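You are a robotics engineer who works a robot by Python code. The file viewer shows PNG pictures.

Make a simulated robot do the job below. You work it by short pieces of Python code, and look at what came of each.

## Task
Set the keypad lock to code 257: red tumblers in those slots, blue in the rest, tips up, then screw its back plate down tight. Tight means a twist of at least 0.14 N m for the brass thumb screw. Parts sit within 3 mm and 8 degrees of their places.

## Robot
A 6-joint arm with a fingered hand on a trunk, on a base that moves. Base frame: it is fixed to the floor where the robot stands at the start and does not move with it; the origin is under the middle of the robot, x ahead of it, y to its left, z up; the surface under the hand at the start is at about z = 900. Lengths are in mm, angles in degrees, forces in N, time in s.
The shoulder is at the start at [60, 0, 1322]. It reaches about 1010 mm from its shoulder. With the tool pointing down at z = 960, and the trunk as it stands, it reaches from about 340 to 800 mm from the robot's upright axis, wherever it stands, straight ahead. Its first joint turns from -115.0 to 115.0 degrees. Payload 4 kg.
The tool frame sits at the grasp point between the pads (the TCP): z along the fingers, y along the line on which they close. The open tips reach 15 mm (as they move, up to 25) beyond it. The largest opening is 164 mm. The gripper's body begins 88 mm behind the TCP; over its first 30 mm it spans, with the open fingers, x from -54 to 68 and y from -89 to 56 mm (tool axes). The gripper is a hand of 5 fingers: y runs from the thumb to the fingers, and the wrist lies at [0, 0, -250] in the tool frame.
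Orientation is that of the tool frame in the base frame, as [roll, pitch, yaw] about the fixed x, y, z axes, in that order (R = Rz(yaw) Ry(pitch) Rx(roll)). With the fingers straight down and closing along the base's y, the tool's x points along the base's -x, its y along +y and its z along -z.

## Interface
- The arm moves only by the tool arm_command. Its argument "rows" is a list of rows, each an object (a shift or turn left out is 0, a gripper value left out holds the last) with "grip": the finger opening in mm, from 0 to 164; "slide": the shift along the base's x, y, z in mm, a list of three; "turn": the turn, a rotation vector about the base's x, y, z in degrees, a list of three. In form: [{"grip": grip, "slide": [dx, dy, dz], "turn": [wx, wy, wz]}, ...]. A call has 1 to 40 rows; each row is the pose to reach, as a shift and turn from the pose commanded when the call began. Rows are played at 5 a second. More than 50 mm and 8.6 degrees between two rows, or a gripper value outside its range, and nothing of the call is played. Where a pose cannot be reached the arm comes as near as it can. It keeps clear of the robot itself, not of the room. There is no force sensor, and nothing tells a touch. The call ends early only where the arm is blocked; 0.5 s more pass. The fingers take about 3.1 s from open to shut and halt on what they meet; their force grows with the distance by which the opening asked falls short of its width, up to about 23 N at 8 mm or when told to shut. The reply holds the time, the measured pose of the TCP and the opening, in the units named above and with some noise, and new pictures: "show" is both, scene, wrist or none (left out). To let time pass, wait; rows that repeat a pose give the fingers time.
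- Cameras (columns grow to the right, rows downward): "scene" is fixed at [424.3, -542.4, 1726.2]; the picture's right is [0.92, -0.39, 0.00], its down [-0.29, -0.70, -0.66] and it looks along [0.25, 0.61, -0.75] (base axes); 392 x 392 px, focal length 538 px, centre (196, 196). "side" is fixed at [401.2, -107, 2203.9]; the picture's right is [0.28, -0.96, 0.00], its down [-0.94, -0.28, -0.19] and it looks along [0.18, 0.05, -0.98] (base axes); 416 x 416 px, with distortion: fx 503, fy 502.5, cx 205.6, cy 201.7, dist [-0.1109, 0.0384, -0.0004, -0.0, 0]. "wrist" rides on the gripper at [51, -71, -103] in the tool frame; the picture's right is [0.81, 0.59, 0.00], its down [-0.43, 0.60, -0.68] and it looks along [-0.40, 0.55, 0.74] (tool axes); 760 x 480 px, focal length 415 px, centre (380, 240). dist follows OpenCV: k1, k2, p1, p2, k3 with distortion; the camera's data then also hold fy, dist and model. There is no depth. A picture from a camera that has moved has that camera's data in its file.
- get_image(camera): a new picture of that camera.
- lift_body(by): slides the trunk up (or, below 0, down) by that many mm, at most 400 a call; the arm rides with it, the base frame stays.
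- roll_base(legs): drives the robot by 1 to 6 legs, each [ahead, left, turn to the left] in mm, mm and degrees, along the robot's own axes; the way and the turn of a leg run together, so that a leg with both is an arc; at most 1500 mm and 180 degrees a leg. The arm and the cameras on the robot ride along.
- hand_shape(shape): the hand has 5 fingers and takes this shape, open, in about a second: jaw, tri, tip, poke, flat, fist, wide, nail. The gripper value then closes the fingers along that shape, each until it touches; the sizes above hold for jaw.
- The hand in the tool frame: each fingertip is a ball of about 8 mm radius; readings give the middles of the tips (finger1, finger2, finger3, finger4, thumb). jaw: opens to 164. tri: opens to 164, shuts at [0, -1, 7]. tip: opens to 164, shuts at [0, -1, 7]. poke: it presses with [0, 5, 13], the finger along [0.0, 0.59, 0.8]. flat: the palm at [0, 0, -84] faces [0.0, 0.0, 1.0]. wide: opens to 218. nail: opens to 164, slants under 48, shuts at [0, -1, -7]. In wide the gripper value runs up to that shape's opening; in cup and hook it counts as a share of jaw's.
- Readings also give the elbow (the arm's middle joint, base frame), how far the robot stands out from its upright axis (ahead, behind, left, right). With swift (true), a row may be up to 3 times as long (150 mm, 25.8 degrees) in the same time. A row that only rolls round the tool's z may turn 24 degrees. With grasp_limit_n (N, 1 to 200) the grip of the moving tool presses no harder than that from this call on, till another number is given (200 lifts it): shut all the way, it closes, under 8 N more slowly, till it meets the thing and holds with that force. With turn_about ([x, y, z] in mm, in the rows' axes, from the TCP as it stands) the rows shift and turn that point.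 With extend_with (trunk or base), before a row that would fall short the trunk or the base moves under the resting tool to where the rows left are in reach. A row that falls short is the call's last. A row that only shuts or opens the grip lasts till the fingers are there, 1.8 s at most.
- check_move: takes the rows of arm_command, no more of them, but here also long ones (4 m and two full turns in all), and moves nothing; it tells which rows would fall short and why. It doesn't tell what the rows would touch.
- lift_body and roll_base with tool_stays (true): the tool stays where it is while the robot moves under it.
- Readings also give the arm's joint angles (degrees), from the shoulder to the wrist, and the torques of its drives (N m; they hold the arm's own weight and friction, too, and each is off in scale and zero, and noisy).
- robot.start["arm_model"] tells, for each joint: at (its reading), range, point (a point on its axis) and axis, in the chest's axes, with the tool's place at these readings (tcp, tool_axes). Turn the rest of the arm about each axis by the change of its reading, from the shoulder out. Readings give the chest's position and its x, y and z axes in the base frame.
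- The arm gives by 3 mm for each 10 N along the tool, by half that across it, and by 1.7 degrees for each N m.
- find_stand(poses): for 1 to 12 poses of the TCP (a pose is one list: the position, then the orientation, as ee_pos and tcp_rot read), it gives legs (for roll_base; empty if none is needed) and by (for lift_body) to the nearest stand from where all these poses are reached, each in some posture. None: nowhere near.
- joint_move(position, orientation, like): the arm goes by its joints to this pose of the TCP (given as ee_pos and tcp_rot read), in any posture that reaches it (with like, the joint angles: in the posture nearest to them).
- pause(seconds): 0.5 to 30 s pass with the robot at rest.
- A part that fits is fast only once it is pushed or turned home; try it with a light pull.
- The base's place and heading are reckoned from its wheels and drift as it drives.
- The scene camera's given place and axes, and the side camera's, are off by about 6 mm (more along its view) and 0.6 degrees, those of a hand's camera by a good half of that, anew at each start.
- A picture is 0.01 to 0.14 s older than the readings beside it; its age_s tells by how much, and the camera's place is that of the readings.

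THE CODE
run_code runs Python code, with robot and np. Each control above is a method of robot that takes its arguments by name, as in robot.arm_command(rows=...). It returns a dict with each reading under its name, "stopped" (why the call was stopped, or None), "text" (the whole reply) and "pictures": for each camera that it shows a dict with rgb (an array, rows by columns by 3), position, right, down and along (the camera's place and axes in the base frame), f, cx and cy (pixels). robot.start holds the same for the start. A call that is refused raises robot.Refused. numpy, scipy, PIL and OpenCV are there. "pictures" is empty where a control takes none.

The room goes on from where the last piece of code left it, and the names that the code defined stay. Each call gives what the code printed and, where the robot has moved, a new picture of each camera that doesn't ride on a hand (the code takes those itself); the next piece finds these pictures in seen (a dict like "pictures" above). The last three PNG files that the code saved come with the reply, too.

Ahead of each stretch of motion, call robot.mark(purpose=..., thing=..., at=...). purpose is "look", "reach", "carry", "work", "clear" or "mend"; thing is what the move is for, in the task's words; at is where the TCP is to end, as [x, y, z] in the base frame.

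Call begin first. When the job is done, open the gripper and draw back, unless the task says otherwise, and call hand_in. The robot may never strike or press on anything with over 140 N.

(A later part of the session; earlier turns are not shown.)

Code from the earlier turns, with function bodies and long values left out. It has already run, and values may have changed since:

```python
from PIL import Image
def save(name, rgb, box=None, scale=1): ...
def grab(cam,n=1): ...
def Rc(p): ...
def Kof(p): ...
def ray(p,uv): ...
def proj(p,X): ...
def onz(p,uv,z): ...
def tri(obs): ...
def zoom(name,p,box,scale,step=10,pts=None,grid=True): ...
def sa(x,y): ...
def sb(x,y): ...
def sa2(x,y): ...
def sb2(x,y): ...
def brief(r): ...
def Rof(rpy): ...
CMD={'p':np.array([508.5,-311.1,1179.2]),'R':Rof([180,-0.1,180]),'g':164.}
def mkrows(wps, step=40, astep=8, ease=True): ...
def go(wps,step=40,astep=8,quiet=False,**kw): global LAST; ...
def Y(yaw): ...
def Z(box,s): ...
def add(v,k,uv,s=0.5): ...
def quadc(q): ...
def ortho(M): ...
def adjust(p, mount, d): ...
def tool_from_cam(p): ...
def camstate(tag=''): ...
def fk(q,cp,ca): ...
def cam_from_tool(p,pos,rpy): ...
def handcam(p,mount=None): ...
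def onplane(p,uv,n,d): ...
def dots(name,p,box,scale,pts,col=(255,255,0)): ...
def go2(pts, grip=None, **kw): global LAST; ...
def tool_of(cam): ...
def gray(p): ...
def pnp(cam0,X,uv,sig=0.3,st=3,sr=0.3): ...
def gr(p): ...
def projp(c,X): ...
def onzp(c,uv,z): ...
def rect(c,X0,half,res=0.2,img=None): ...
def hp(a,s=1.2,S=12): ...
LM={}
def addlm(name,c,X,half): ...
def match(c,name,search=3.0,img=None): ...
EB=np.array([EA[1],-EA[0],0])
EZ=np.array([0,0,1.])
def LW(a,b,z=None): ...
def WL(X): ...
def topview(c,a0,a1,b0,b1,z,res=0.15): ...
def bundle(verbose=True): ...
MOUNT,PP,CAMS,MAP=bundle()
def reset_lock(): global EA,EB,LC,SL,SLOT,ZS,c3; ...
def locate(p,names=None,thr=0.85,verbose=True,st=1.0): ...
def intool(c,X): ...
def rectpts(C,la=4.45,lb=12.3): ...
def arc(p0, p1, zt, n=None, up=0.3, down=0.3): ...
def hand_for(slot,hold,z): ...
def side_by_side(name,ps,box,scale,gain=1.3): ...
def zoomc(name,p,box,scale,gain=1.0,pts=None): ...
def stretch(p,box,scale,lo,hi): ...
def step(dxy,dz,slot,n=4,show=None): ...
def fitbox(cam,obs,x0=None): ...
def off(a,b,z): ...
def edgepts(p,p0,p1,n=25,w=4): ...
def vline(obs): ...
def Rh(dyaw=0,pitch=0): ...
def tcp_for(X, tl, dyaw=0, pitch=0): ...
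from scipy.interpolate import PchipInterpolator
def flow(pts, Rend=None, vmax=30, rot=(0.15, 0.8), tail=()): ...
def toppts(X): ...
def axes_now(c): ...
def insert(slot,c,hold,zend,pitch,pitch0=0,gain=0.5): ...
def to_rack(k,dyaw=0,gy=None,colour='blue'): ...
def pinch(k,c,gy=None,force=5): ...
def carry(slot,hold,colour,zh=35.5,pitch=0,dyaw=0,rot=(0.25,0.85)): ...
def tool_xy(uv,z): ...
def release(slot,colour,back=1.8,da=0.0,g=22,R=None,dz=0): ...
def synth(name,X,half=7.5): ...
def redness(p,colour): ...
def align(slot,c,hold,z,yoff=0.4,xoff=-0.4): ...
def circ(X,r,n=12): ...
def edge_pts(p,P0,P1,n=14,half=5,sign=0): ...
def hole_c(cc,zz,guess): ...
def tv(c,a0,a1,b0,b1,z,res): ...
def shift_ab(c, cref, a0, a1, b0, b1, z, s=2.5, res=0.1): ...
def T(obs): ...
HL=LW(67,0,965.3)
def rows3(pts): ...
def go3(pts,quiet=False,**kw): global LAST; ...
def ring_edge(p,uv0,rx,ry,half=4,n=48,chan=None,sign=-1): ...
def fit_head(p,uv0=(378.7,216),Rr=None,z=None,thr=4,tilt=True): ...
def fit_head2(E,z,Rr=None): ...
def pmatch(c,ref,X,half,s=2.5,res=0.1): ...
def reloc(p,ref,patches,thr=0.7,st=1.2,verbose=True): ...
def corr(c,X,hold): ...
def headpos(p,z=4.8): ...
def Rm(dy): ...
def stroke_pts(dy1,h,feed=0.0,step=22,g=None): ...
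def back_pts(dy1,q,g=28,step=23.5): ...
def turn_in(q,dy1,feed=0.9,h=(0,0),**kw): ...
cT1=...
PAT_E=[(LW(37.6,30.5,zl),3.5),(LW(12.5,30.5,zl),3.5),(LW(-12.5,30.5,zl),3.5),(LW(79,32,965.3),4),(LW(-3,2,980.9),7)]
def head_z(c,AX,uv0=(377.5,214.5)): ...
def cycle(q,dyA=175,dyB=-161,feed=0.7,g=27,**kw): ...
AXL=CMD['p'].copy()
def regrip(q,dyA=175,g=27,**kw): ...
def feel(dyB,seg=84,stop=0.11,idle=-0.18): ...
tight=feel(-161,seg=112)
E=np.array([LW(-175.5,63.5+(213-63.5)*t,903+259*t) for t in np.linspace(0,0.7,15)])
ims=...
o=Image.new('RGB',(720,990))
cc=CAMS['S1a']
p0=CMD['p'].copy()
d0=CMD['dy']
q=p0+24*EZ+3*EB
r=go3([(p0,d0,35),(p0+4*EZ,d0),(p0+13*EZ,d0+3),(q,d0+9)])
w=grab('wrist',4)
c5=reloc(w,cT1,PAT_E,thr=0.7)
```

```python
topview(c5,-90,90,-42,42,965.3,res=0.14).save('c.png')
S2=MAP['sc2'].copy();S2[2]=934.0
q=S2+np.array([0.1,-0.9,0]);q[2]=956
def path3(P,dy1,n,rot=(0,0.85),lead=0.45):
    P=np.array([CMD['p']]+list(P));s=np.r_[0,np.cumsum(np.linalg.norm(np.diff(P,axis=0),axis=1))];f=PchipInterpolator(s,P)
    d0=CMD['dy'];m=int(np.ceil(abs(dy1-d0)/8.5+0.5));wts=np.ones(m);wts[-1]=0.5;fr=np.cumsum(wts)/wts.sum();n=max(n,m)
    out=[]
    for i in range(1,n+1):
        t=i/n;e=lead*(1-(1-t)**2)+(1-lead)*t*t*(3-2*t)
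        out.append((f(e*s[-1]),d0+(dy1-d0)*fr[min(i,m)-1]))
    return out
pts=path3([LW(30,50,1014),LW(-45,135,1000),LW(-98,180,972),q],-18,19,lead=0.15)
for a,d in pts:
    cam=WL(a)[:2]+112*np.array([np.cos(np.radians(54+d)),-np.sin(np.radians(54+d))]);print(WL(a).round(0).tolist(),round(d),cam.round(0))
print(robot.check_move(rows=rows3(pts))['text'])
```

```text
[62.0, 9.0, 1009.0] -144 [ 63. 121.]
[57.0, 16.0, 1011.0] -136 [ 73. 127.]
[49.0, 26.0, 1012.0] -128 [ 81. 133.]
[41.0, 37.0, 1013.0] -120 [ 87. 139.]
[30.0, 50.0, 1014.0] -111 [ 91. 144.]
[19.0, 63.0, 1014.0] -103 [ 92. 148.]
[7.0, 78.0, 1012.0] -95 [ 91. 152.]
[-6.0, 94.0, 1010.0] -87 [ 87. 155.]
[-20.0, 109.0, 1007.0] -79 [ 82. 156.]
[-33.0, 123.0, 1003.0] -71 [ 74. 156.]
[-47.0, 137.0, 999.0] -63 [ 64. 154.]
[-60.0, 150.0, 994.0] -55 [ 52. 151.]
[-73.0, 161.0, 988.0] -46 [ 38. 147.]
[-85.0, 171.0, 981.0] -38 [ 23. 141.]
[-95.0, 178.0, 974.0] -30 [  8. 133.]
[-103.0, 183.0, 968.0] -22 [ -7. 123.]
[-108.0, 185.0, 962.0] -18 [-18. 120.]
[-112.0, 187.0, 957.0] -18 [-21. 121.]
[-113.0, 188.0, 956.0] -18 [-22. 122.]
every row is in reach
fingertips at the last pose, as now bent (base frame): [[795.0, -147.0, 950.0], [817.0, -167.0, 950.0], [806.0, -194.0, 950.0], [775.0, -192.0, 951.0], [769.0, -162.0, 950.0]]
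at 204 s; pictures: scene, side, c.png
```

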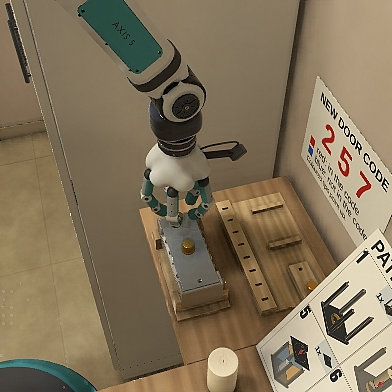

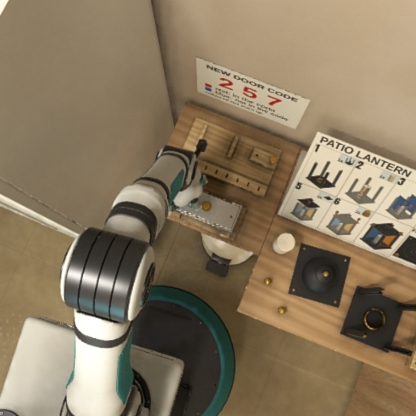

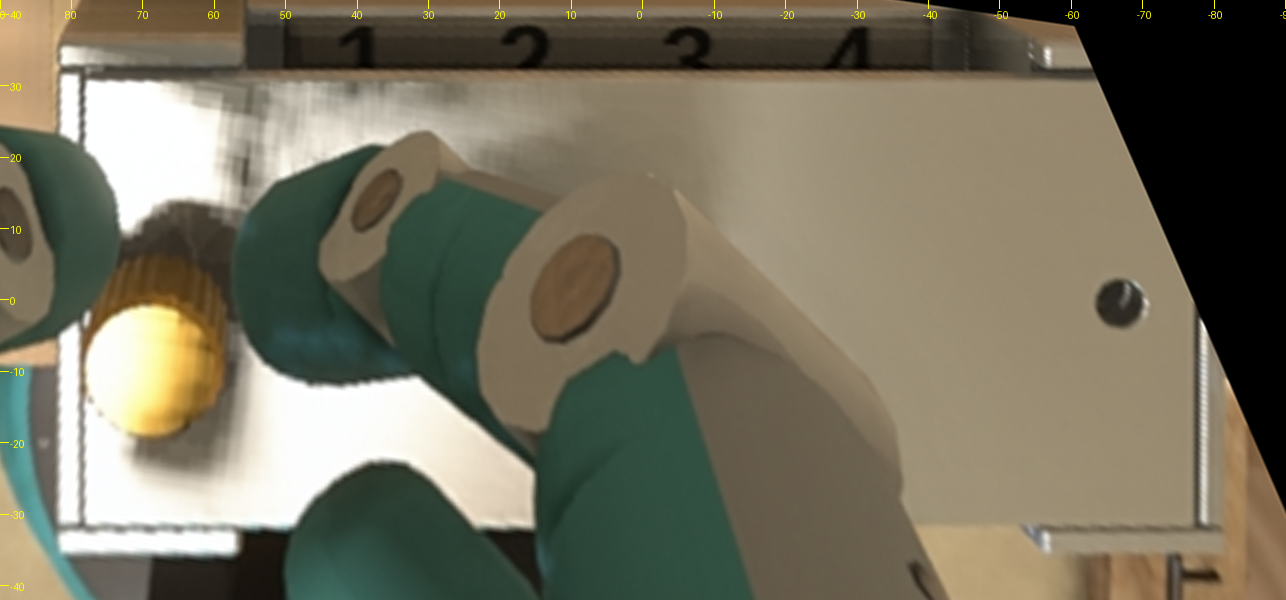

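```python
robot.mark(purpose='reach',thing='brass thumb screw',at=[q[0],q[1],938])
r=go3(pts)
w=grab('wrist',4);c=locate(w,thr=0.75);print('screw in tool',intool(c,S2).round(2));CAMS['S2a']=c
zoomc('a.png',w,(330,110,440,230),8,1.2,pts=projp(c,np.vstack([circ(S2,9),circ(S2-10*EZ,9)])))
save('b.png',w['rgb'])
```

```text
cmd [ 792.9 -173.9  956. ] -18.0 got [793.0, -173.4, 955.9] [-179.8, 0.1, 66.1] grip 34.4 t 208.7 
 tips [[24.7, -8.5, 6.9], [14.3, 20.1, 7.1], [-13.4, 20.8, 7.4], [-25.1, -8.6, 5.7], [0.2, -25.1, 6.5]] 
 j [16.2, 62.4, 0.0, 69.7, -0.1, 47.9, 7.8] tq [0.65, -27.28, 0.36, -7.76, 0.08, -0.46, -0.19]
no landmarks
screw in tool [ 1.51 -1.47 22.44]
at 209 s; pictures: scene, side, a.png, b.png
```

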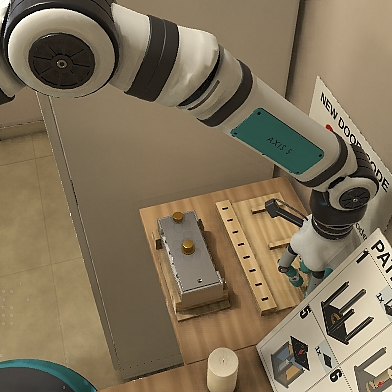

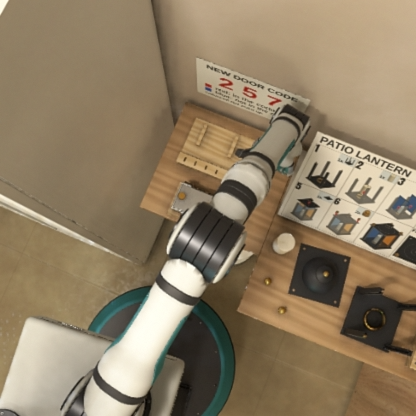

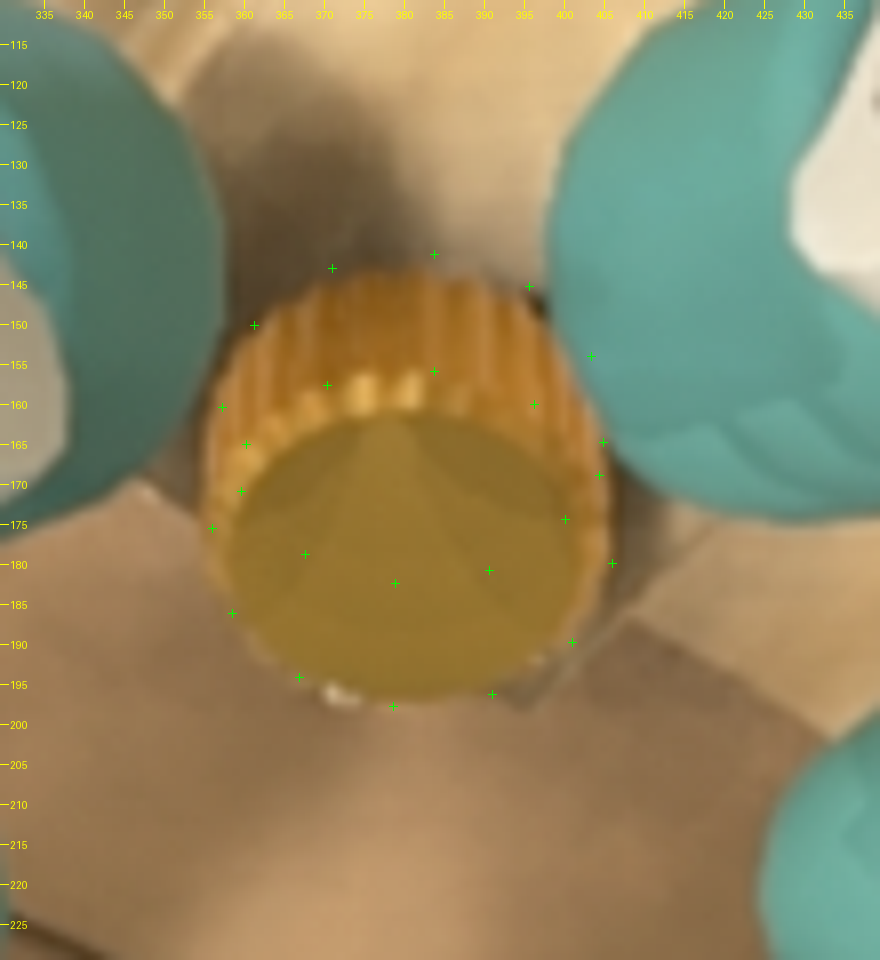

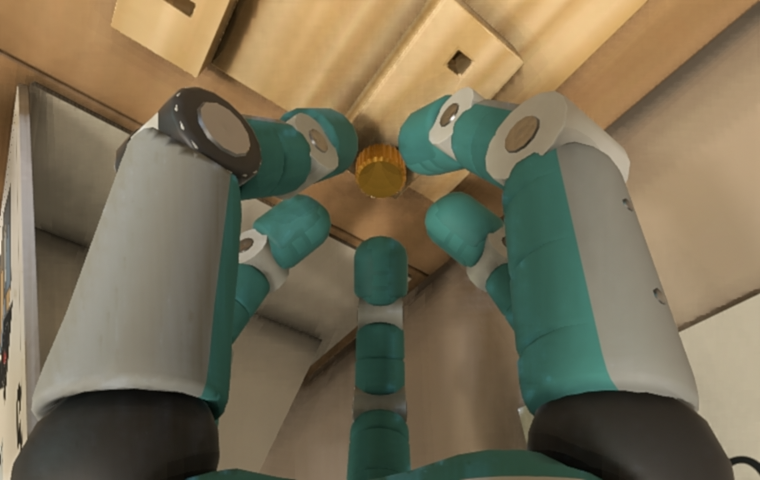

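```python
e=tool_xy((380.3,178.8),22.7);print(e)
d=Rm(-18)@np.array([e[0]+0.4,e[1]+0.5,0]);print(d)
q=CMD['p']+0.65*d;q[2]=937.9
r=go3([(q+11*EZ,-18),(q+4*EZ,-18),(q,-18),(q,-18,0)])
w=grab('wrist',6);c0=adjust(w,MOUNT,np.zeros(6));CAMS['S2g']=c0
print(tool_of(c0)[0]-CMD['p'],intool(c0,S2))
side_by_side('a.png',[CAMS['S1g'],w],(335,170,425,250),7,1.3)
save('b.png',w['rgb'])
```

```text
[ 0.89714563 -1.12773327 22.7       ]
[-4.58662211e-02  1.44032362e+00 -7.68751544e-17]
cmd [ 792.9 -173.   937.9] -18.0 got [792.2, -174.2, 937.8] [-179.9, 0.1, 66.1] grip 14.6 t 210.9 
 tips [[14.6, -3.9, 6.6], [8.9, 13.2, 6.8], [-11.4, 16.1, 6.1], [-13.4, -4.8, 6.5], [-1.0, -14.7, 6.9]] 
 j [16.2, 64.5, 0.0, 68.7, -0.1, 46.8, 7.8] tq [1.66, -26.69, 0.42, -7.47, 0.09, -0.58, -0.13]
[ 0.74855288 -0.81028806  0.49905741] [ 0.38958692 -1.06486229  4.39721817]
at 211 s; pictures: scene, side, a.png, b.png
```

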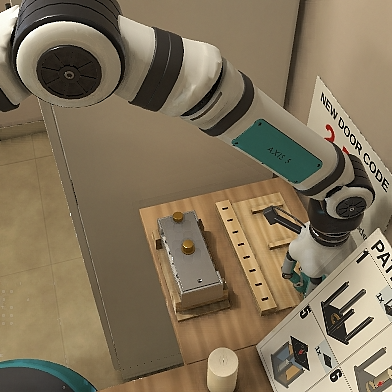

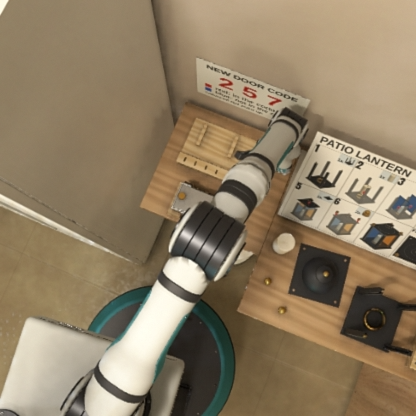

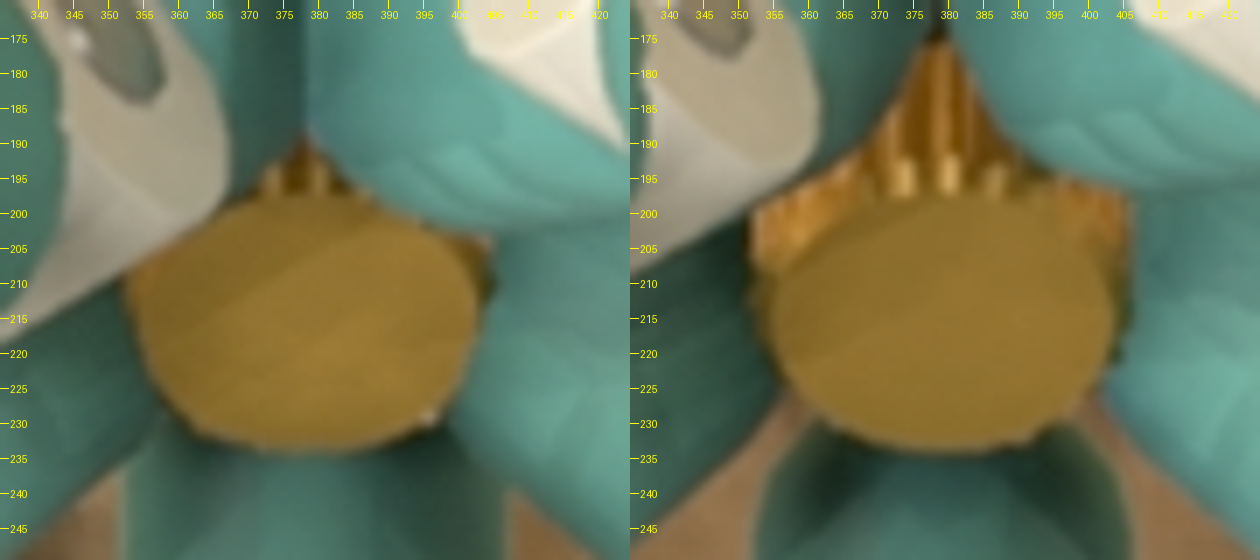

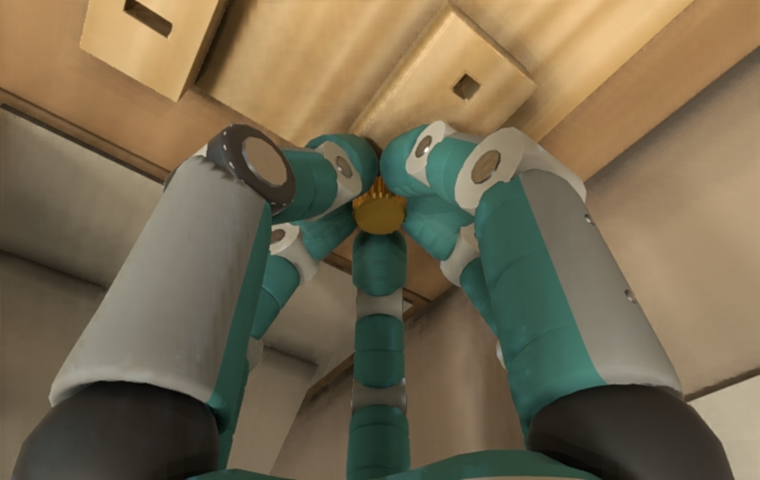

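```python
HR=LW(-66.95,-0.25,965.3)
p0=CMD['p'].copy();DY=160.0
hold2=np.array([-0.6,0.0,0]);q=HR-Rm(DY)@hold2-np.array([-1.6,0.3,0]);q[2]=1010
pre=[(p0+4*EZ,-18),(p0+11*EZ,-18),(p0+20*EZ,-18)]
sv=dict(CMD);CMD['p']=p0+20*EZ
pp=path3([LW(-100,177,975),LW(-78,120,1005),LW(-68,40,1016),LW(-67,4,1013),q],DY,20,lead=0.45);CMD.update(sv)
pts=pre+pp
for a,d in pp:
    cam=WL(a)[:2]+112*np.array([np.cos(np.radians(54+d)),-np.sin(np.radians(54+d))]);print(WL(a).round(0).tolist(),round(d),cam.round(0))
t=robot.check_move(rows=rows3(pts))['text'];print(t)
if t.startswith('every row'):
    robot.mark(purpose='carry',thing='brass thumb screw',at=[q[0],q[1],988])
    r=go3(pts)
    w=grab('wrist',6);CAMS['H2raw']=w;c0=adjust(w,MOUNT,np.zeros(6));CAMS['H2']=c0
    print(WL(tool_of(c0)[0]),intool(c0,HR))
    Pm=np.vstack([circ(HR,3.5),[LW(-77.6,31.0,965.3),LW(-77.6,-31.4,965.3),LW(-81.3,35.3,965.3),LW(-56,35.3,965.3),LW(-56,-35.3,965.3)]])
    zoomc('a.png',w,(300,50,450,250),6,1.2,pts=projp(c0,Pm))
    save('b.png',w['rgb'])
```

```text
[-107.0, 184.0, 965.0] -10 [-27. 106.]
[-102.0, 179.0, 973.0] -1 [-34.  90.]
[-97.0, 173.0, 979.0] 7 [-43.  75.]
[-93.0, 165.0, 985.0] 15 [-53.  60.]
[-88.0, 155.0, 991.0] 23 [-64.  45.]
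[-84.0, 143.0, 997.0] 32 [-76.  31.]
[-81.0, 131.0, 1002.0] 40 [-88.  19.]
[-78.0, 119.0, 1005.0] 48 [-102.   10.]
[-75.0, 107.0, 1008.0] 57 [-115.    2.]
[-73.0, 95.0, 1010.0] 65 [-127.   -3.]
[-72.0, 83.0, 1012.0] 73 [-139.   -7.]
[-70.0, 70.0, 1014.0] 81 [-150.   -8.]
[-69.0, 59.0, 1015.0] 90 [-159.   -8.]
[-68.0, 48.0, 1016.0] 98 [-167.   -5.]
[-68.0, 37.0, 1016.0] 106 [-173.   -1.]
[-67.0, 28.0, 1016.0] 114 [-177.    5.]
[-67.0, 19.0, 1015.0] 123 [-179.   13.]
[-67.0, 12.0, 1014.0] 131 [-178.   22.]
[-67.0, 7.0, 1014.0] 139 [-176.   33.]
[-67.0, 4.0, 1013.0] 148 [-171.   45.]
[-67.0, 2.0, 1011.0] 156 [-165.   58.]
[-68.0, 1.0, 1010.0] 160 [-161.   64.]
every row is in reach
fingertips at the last pose, as now bent (base frame): [[608.0, -124.0, 1004.0], [596.0, -111.0, 1004.0], [602.0, -92.0, 1005.0], [622.0, -98.0, 1004.0], [625.0, -115.0, 1004.0]]
cmd [ 612. -110. 1010.] 160.0 got [611.0, -109.2, 1009.9] [180.0, -0.1, -116.0] grip 10.0 t 216.5 
 tips [[12.7, -3.1, 7.0], [9.6, 11.9, 7.2], [-9.1, 12.7, 5.5], [-13.8, -3.9, 5.3], [-0.1, -12.3, 6.8]] 
 j [14.7, 34.0, 0.0, 116.1, -0.2, 29.9, -168.3] tq [0.9, -19.09, 0.17, -6.48, 0.05, -0.41, -0.14]
[ -65.62143649   -1.80979325 1011.29552276] [ 0.58615506 -2.19833516 45.98488767]
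at 217 s; pictures: scene, side, a.png, b.png
```

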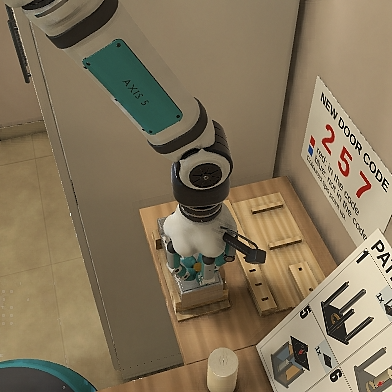

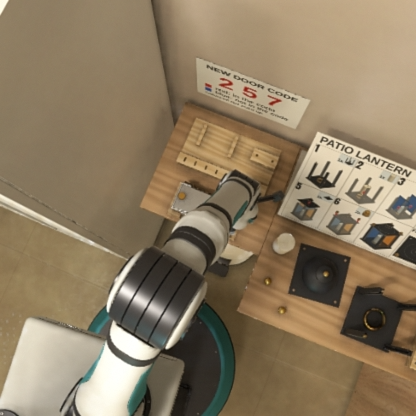

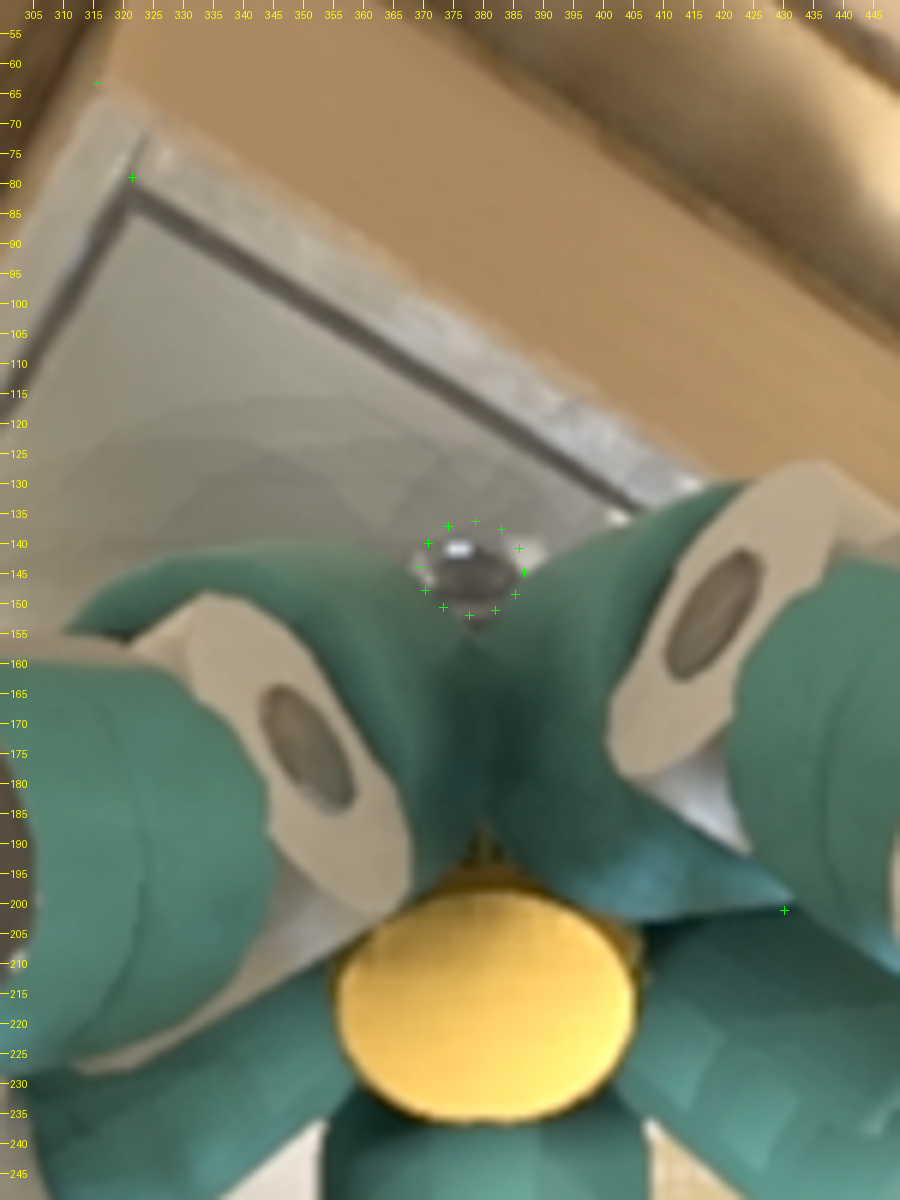

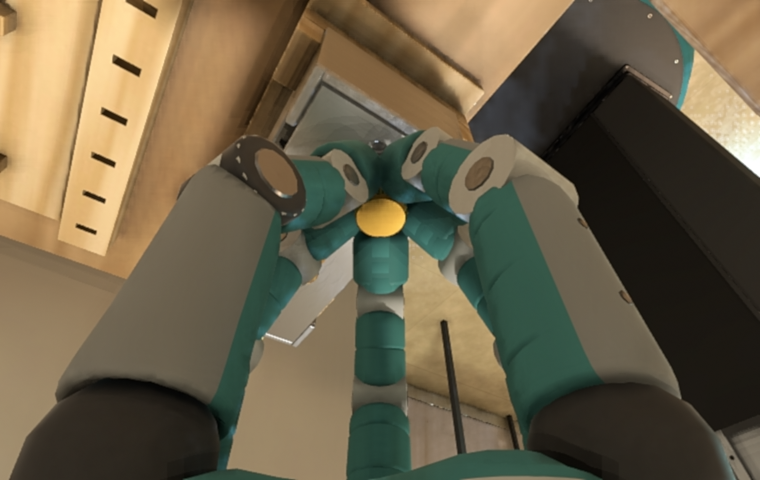

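```python
w=CAMS['H2raw'];ck=locate(w,thr=0.7);print(intool(ck,HR),projp(ck,HR[None]))
zoomc('a.png',w,(360,130,396,162),25,1.3,pts=projp(ck,circ(HR,3.4)))
E=ring_edge(w,(380.5,217.2),24.7,19.3,half=3);E=E[E[:,2]>4]
for zz in (3.8,4.4): print(zz,fit_head2(E,zz))
side_by_side('b.png',[CAMS['S2g'],w],(335,170,425,250),7,1.0)
topview(ck,-90,-45,-10,42,965.3,res=0.06).save('c.png')
```

```text
located [ 609.87 -108.42 1011.07] [ 1.7968e+02 -1.6000e-01 -1.1613e+02] -cmd [-2.13  1.61  1.07] corr [ 0.6  -0.68 -0.19 -0.02 -0.01 -0.01] {'k0': [0.1, 0.0], 'k1': [0.0, 0.0], 'k2': [-0.0, -0.0], 'k3': [-0.0, -0.1], 'k4': [-0.1, -0.1]}
[ 0.21814262 -1.31101824 45.76711017] [[378.774776   146.73368528]]
3.8 (array([-6.500e-01,  1.211e+00, -2.000e-02, -4.000e-03,  8.095e+00]), array([-1.1, -0.2]), np.float64(0.105))
4.4 (array([-9.410e-01,  1.611e+00, -2.000e-02, -4.000e-03,  8.141e+00]), array([-1.1, -0.2]), np.float64(0.106))
at 217 s; pictures: a.png, b.png, c.png
```

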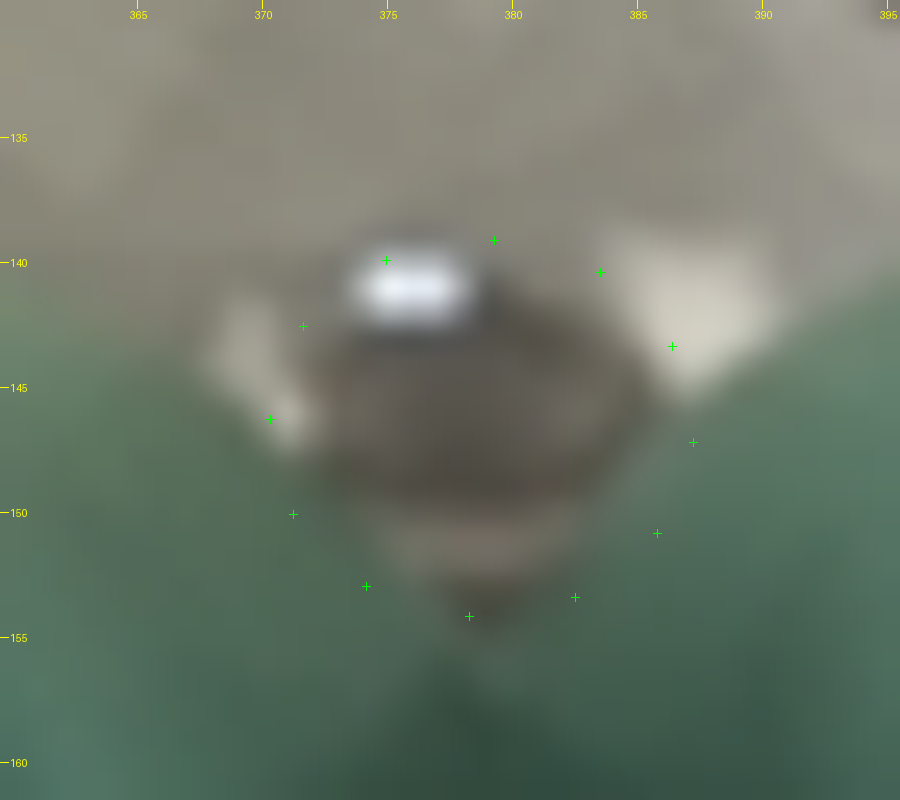

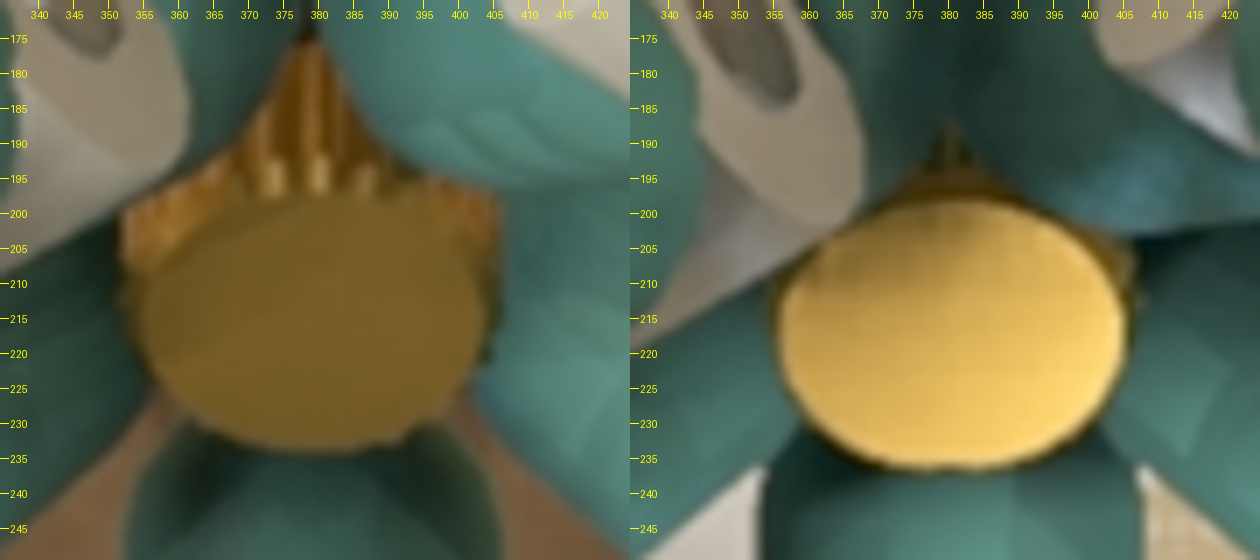

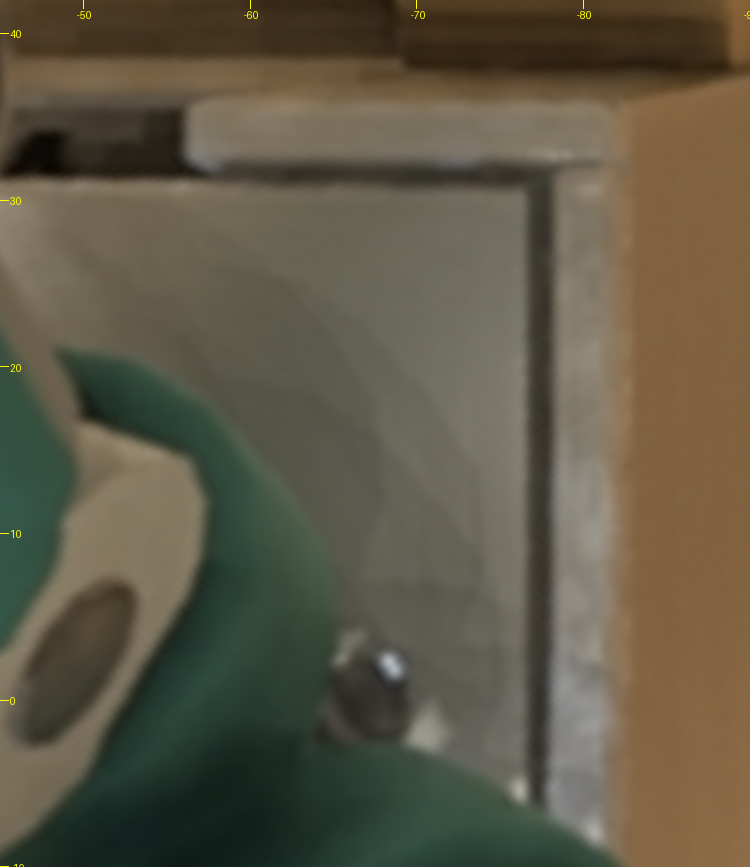

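```python
HR=LW(-66.85,-0.1,965.3);HOLD2=np.array([-0.8,1.2,4.1])
d=corr(ck,HR,HOLD2);print(d)
q=CMD['p']+0.9*d;q[2]=1000.5
r=go3([(CMD['p']+0.6*d-3*EZ,DY),(CMD['p']+0.9*d-6.5*EZ,DY),(q,DY)])
PAT_R=[(LW(-78,32,965.3),4.5),(LW(-58,33.5,965.3),3.5)]+[(LM[k]['X'],7) for k in ('k1','k2','k3','k4','k5')]
w=grab('wrist',4);c6=reloc(w,ck,PAT_R);print('hole in tool',intool(c6,HR).round(2),'hold',HOLD2)
```

```text
[ 1.96527466 -1.93543124  0.        ]
cmd [ 613.8 -111.8 1000.5] 160.0 got [614.0, -110.0, 1000.7] [179.9, -0.3, -116.2] grip 10.0 t 217.5 
 tips [[12.7, -3.1, 7.0], [9.6, 11.9, 7.2], [-9.1, 12.7, 5.5], [-13.8, -3.9, 5.3], [-0.1, -12.3, 6.8]] 
 j [14.9, 35.6, 0.0, 115.3, -0.2, 29.2, -168.5] tq [0.87, -19.53, 0.03, -6.53, 0.11, -0.5, -0.16]
TCP [ -68.5     1.27 1001.38] -cmd [-1.75  0.89  0.88] corr [-0.82  0.3  -1.2  -0.06  0.04 -0.01] [0.95, 0.91, 0.98, 0.99, 0.99, 0.99] [[-0.2, -0.1], [0.1, 0.3], [0.0, -0.0], [0.0, -0.0], [0.1, 0.0], [-0.0, -0.1]]
hole in tool [-1.11  1.69 36.08] hold [-0.8  1.2  4.1]
at 217 s; pictures: scene, side
```

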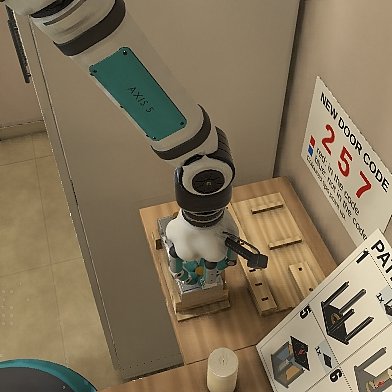

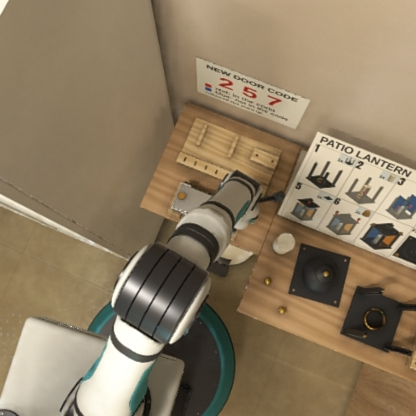

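```python
d=corr(c6,HR,HOLD2);print(d)
p0=CMD['p'];q=p0+0.3*d;q[2]=992.0
def headpos2(p,uv=(380.5,217.2)):
    E=ring_edge(p,uv,24.7,19.3,half=3);E=E[E[:,2]>4];lo=E[(E[:,1]>225)];return np.round([(E[:,0].min()+E[:,0].max())/2,np.sort(lo[:,1])[-4:].mean()],2)
r=go3([(q+6*EZ,DY),(q+3.7*EZ,DY),(q+1.7*EZ,DY),(q,DY)])
w=grab('wrist',4);c6=reloc(w,ck,PAT_R);print('hole in tool',intool(c6,HR).round(2),'head',headpos2(w),headpos2(CAMS['H2raw']))
side_by_side('a.png',[CAMS['H2raw'],w],(335,170,425,250),7,1.0)
```

```text
[-0.30169542  0.49123834  0.        ]
cmd [ 613.7 -111.6  992. ] 160.0 got [613.2, -111.2, 993.4] [179.9, -0.3, -116.2] grip 10.5 t 218.5 
 tips [[12.8, -4.6, 6.5], [9.6, 11.9, 7.2], [-9.1, 12.7, 5.5], [-13.8, -3.9, 5.3], [-0.1, -12.3, 6.8]] 
 j [14.9, 36.6, 0.0, 115.1, -0.3, 28.3, -168.5] tq [1.01, -19.61, 0.35, -6.03, 0.11, -0.59, -0.19]
TCP [-68.33   1.07 993.81] -cmd [-1.84  0.93  1.81] corr [-0.98 -0.15  0.08 -0.03  0.01 -0.04] [0.95, 0.98, 0.99, 0.99, 0.99] [[0.0, 0.1], [-0.0, 0.0], [-0.0, -0.0], [0.0, -0.0], [0.0, -0.1]]
hole in tool [-1.03  1.49 28.51] head [379.45 236.25] [380.5  236.01]
at 219 s; pictures: scene, side, a.png
```

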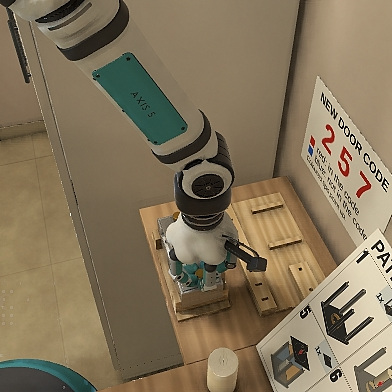

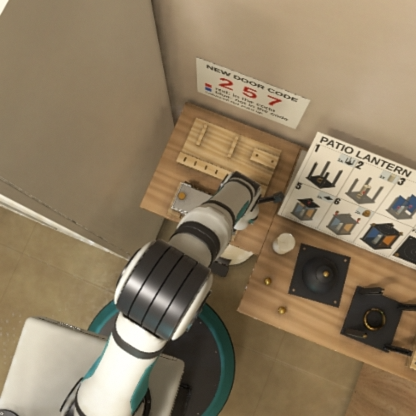

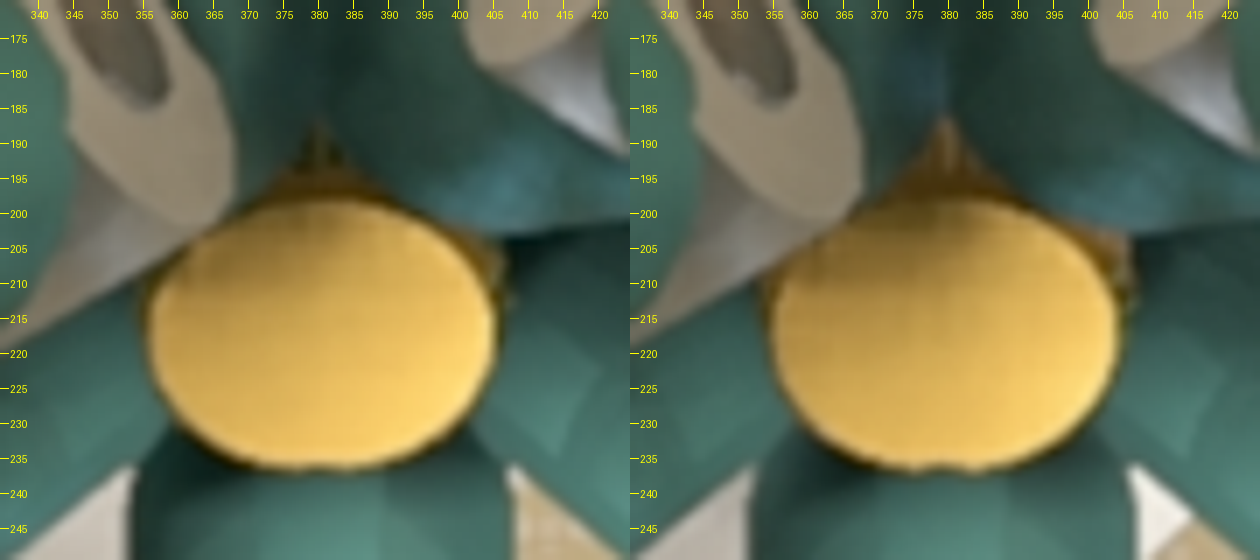

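```python
d=Rm(DY)@np.array([-0.81,-0.59,0])*0.35;print(d)
q=CMD['p']+d-3*EZ
r=go3([(CMD['p']+d-1.3*EZ,DY),(q,DY)])
w=grab('wrist',4);c6=reloc(w,ck,PAT_R);print('hole in tool',intool(c6,HR).round(2),'head',headpos2(w))
side_by_side('a.png',[CAMS['H2raw'],w],(335,170,425,250),7,1.0)
```

```text
[ 3.09879191e-01  1.64284470e-01 -2.52889564e-17]
cmd [ 614.  -111.5  989. ] 160.0 got [613.8, -111.3, 990.1] [179.8, -0.3, -116.2] grip 10.5 t 219.1 
 tips [[12.8, -4.6, 6.5], [9.6, 11.9, 7.2], [-9.1, 12.7, 5.5], [-13.8, -3.9, 5.3], [-0.1, -12.3, 6.8]] 
 j [15.0, 37.1, 0.0, 114.9, -0.2, 28.1, -168.5] tq [1.62, -20.24, 0.32, -6.16, 0.17, -0.63, -0.23]
TCP [-68.76   1.4  990.16] -cmd [-1.87  0.31  1.16] corr [-0.79 -0.1   0.69  0.03  0.    0.  ] [0.96, 0.98, 0.99, 0.99, 0.99] [[-0.0, -0.0], [-0.0, 0.1], [-0.1, 0.0], [0.1, 0.0], [0.1, -0.0]]
hole in tool [-1.31  1.94 24.87] head [379.45 236.65]
at 219 s; pictures: scene, side, a.png
```

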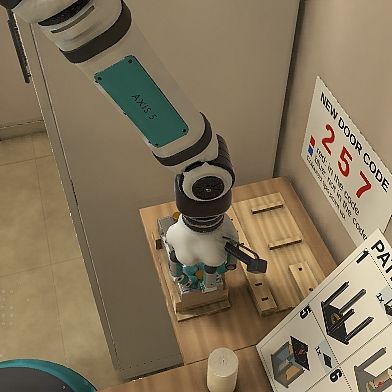

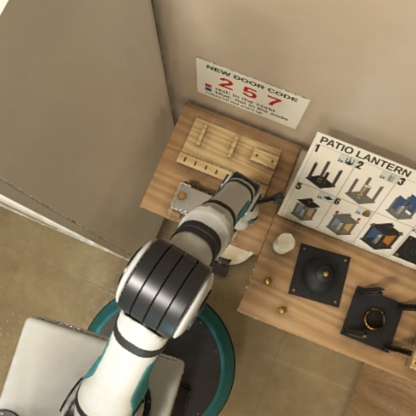

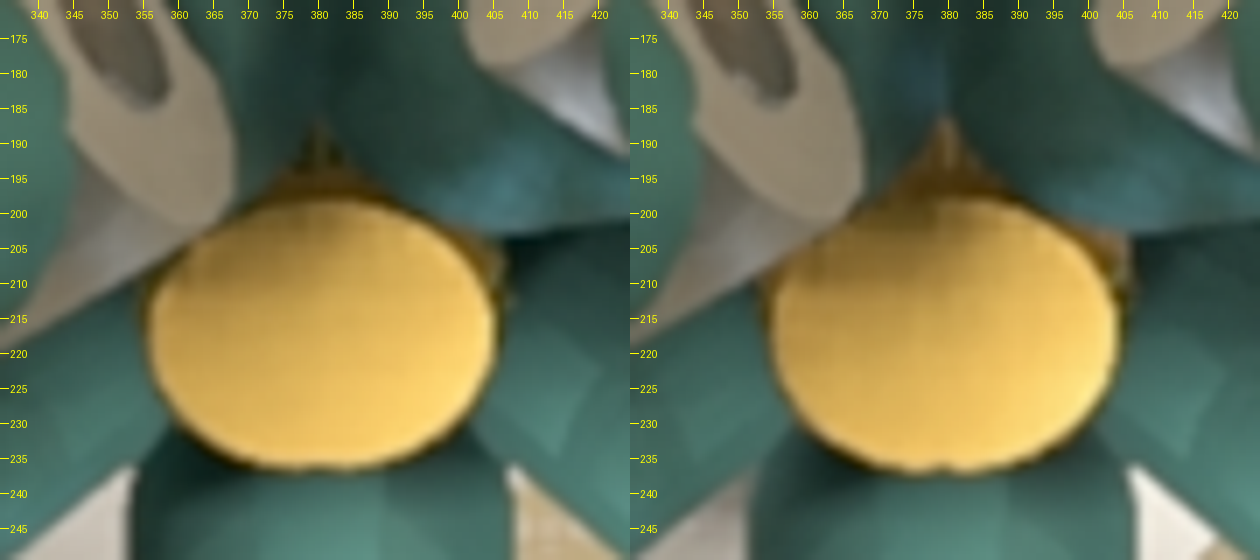

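```python
d=corr(c6,HR,[-1.1,1.3]);print(d)
q=CMD['p']+0.6*d;q[2]=985.6
r=go3([(q+1.6*EZ,DY),(q,DY)])
w=grab('wrist',4);c6=reloc(w,ck,PAT_R);print('hole in tool',intool(c6,HR).round(2),'head',headpos2(w),head_z(c6,(-67,0),(379.5,217.2)))
```

```text
[-0.48276425  0.46973485  0.        ]
cmd [ 613.7 -111.2  985.6] 160.0 got [612.2, -110.0, 987.5] [-180.0, -0.3, -116.2] grip 10.4 t 220.0 
 tips [[12.3, -3.4, 6.8], [9.6, 11.9, 7.2], [-9.1, 12.7, 5.5], [-14.1, -3.8, 6.4], [-0.1, -12.3, 6.8]] 
 j [14.9, 37.4, 0.0, 115.1, -0.3, 27.5, -168.4] tq [1.29, -19.72, 0.65, -5.56, 0.15, -0.4, -0.21]
TCP [-6.8150e+01  5.4000e-01  9.8762e+02] -cmd [-2.37  0.72  2.02] corr [-0.66  0.55 -1.25 -0.03  0.02  0.04] [0.94, 0.98, 0.99, 0.99, 0.99] [[-0.0, 0.0], [0.1, -0.0], [0.0, -0.0], [0.0, 0.0], [-0.1, -0.0]]
hole in tool [-1.02  0.95 22.32] head [379.   236.97] (array([9.8437e+02, 9.0000e-02, 8.0000e-02]), np.float64(1.4))
at 220 s; pictures: scene, side
```

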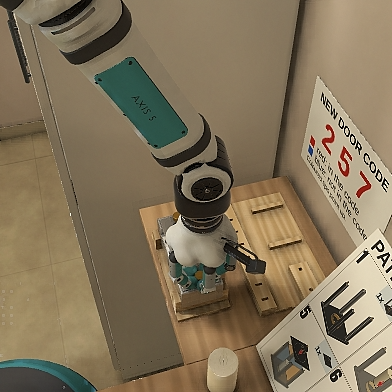

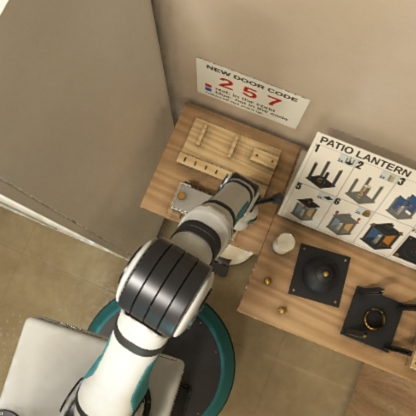

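```python
pts=stroke_pts(-176,(-0.7,1.5),feed=1.1,step=23.9)
robot.mark(purpose='work',thing='brass thumb screw',at=pts[-1][0].tolist())
r=go3(pts)
w=grab('wrist',4);CAMS['U1raw']=w
c7=reloc(w,ck,PAT_R,thr=0.6);print('hole in tool',intool(c7,HR).round(2),'head',headpos2(w),head_z(c7,(-67,0),(379.5,217.2)));CAMS['U1']=c7
save('b.png',w['rgb'])
side_by_side('a.png',[CAMS['H2raw'],w],(335,170,425,250),7,1.0)
```

```text
cmd [ 614.1 -110.6  984.5] -176.0 got [613.1, -110.0, 986.1] [179.9, 0.1, -92.2] grip 10.8 t 223.7 
 tips [[12.3, -3.4, 6.8], [9.6, 11.9, 7.2], [-9.1, 12.7, 5.5], [-12.8, -3.9, 5.9], [-0.1, -12.3, 6.8]] 
 j [15.0, 37.6, 0.0, 115.0, 0.2, 27.4, 167.1] tq [1.28, -18.68, 0.78, -5.36, -0.11, -0.52, -0.18]
TCP [-68.05   1.01 987.25] -cmd [-2.32  0.24  2.75] corr [-0.68  0.17  0.76 -0.05 -0.   -0.14] [0.9, 0.8, 0.72] [[-0.4, -0.0], [0.4, 0.3], [0.0, -0.2]]
hole in tool [-1.24  0.96 21.95] head [378.92 236.93] (array([9.8406e+02, 2.0000e-02, 3.0000e-02]), np.float64(2.98))
at 224 s; pictures: scene, side, b.png, a.png
```

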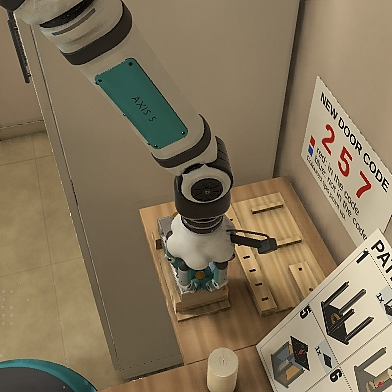

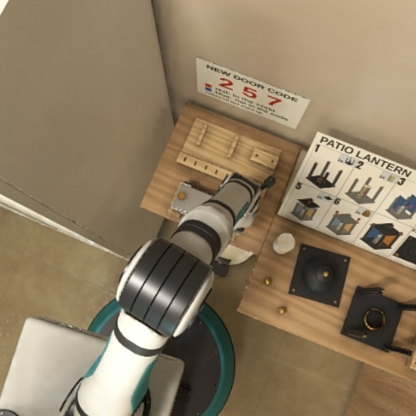

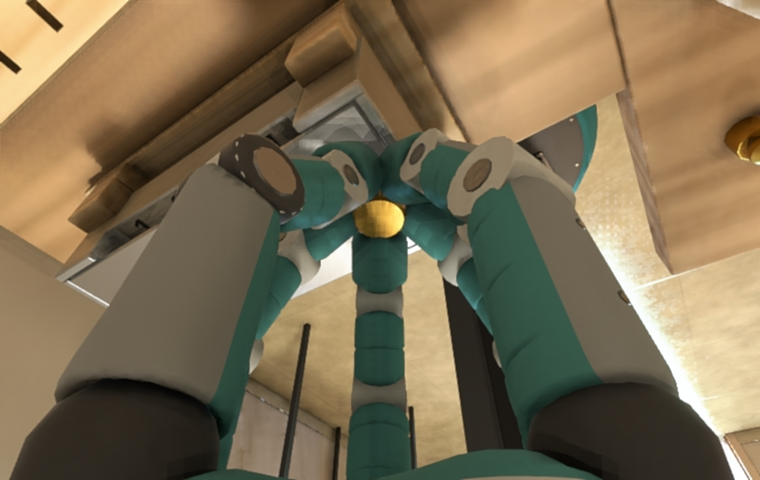

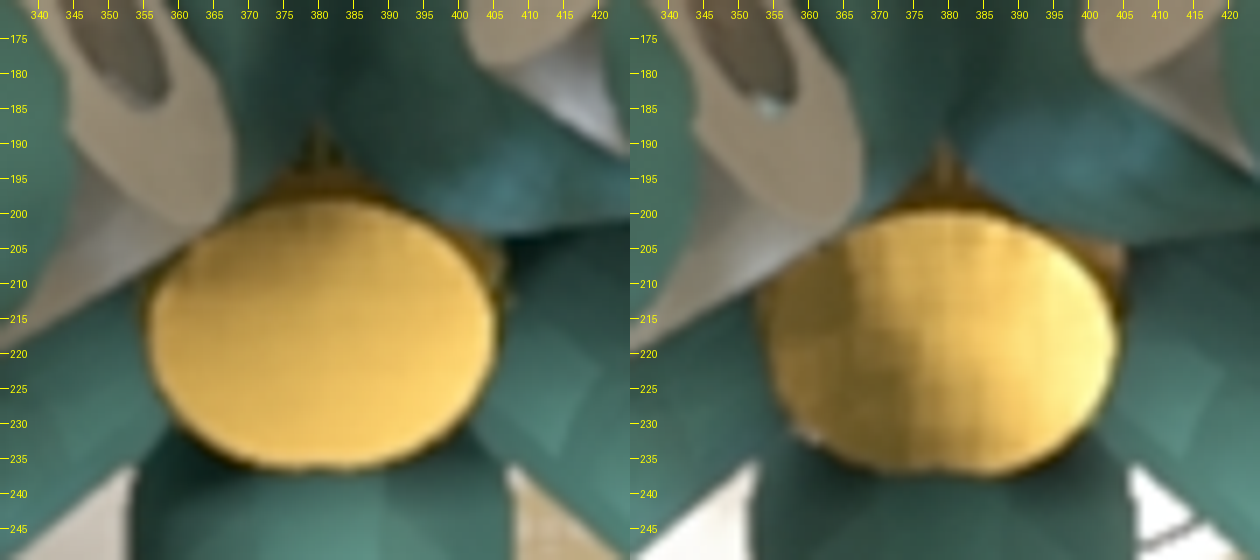

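```python
AXR=np.array([612.4,-110.1,985.6])
pts=back_pts(160,AXR,g=27,step=23.9)
robot.mark(purpose='work',thing='brass thumb screw',at=AXR.tolist())
r=go3(pts)
w=grab('wrist',4);c8=reloc(w,ck,PAT_R);print('hole in tool',intool(c8,HR).round(2));CAMS['U1b']=c8
zoomc('a.png',w,(320,150,440,260),8,1.0,pts=projp(c8,np.vstack([circ(LW(-67,0,983.2),8.15),circ(LW(-67,0,973.2),9)])))
uv=projp(c8,LW(-67,0,983.2)[None])[0];print(head_z(c8,(-67,0),tuple(uv)))
```

```text
cmd [ 612.4 -110.1  985.6] 160.0 got [611.0, -109.1, 986.2] [180.0, -0.3, -115.9] grip 27.4 t 228.3 
 tips [[21.1, -7.3, 7.0], [13.0, 16.5, 6.7], [-12.8, 17.5, 7.1], [-20.3, -6.8, 6.2], [0.6, -21.2, 6.5]] 
 j [14.8, 37.3, 0.0, 115.3, -0.4, 27.3, -168.6] tq [0.93, -19.21, 0.39, -5.92, 0.06, -0.4, -0.13]
TCP [-6.8150e+01 -6.0000e-01  9.8765e+02] -cmd [-2.21 -0.26  2.05] corr [-0.91  1.12  0.05  0.02  0.01 -0.03] [0.99, 0.99, 0.99, 0.99] [[-0.1, -0.0], [-0.1, -0.0], [0.0, 0.0], [0.1, 0.1]]
hole in tool [-1.44 -0.06 22.35]
(array([9.8361e+02, 9.0000e-02, 2.0000e-02]), np.float64(1.73))
at 228 s; pictures: scene, side, a.png
```

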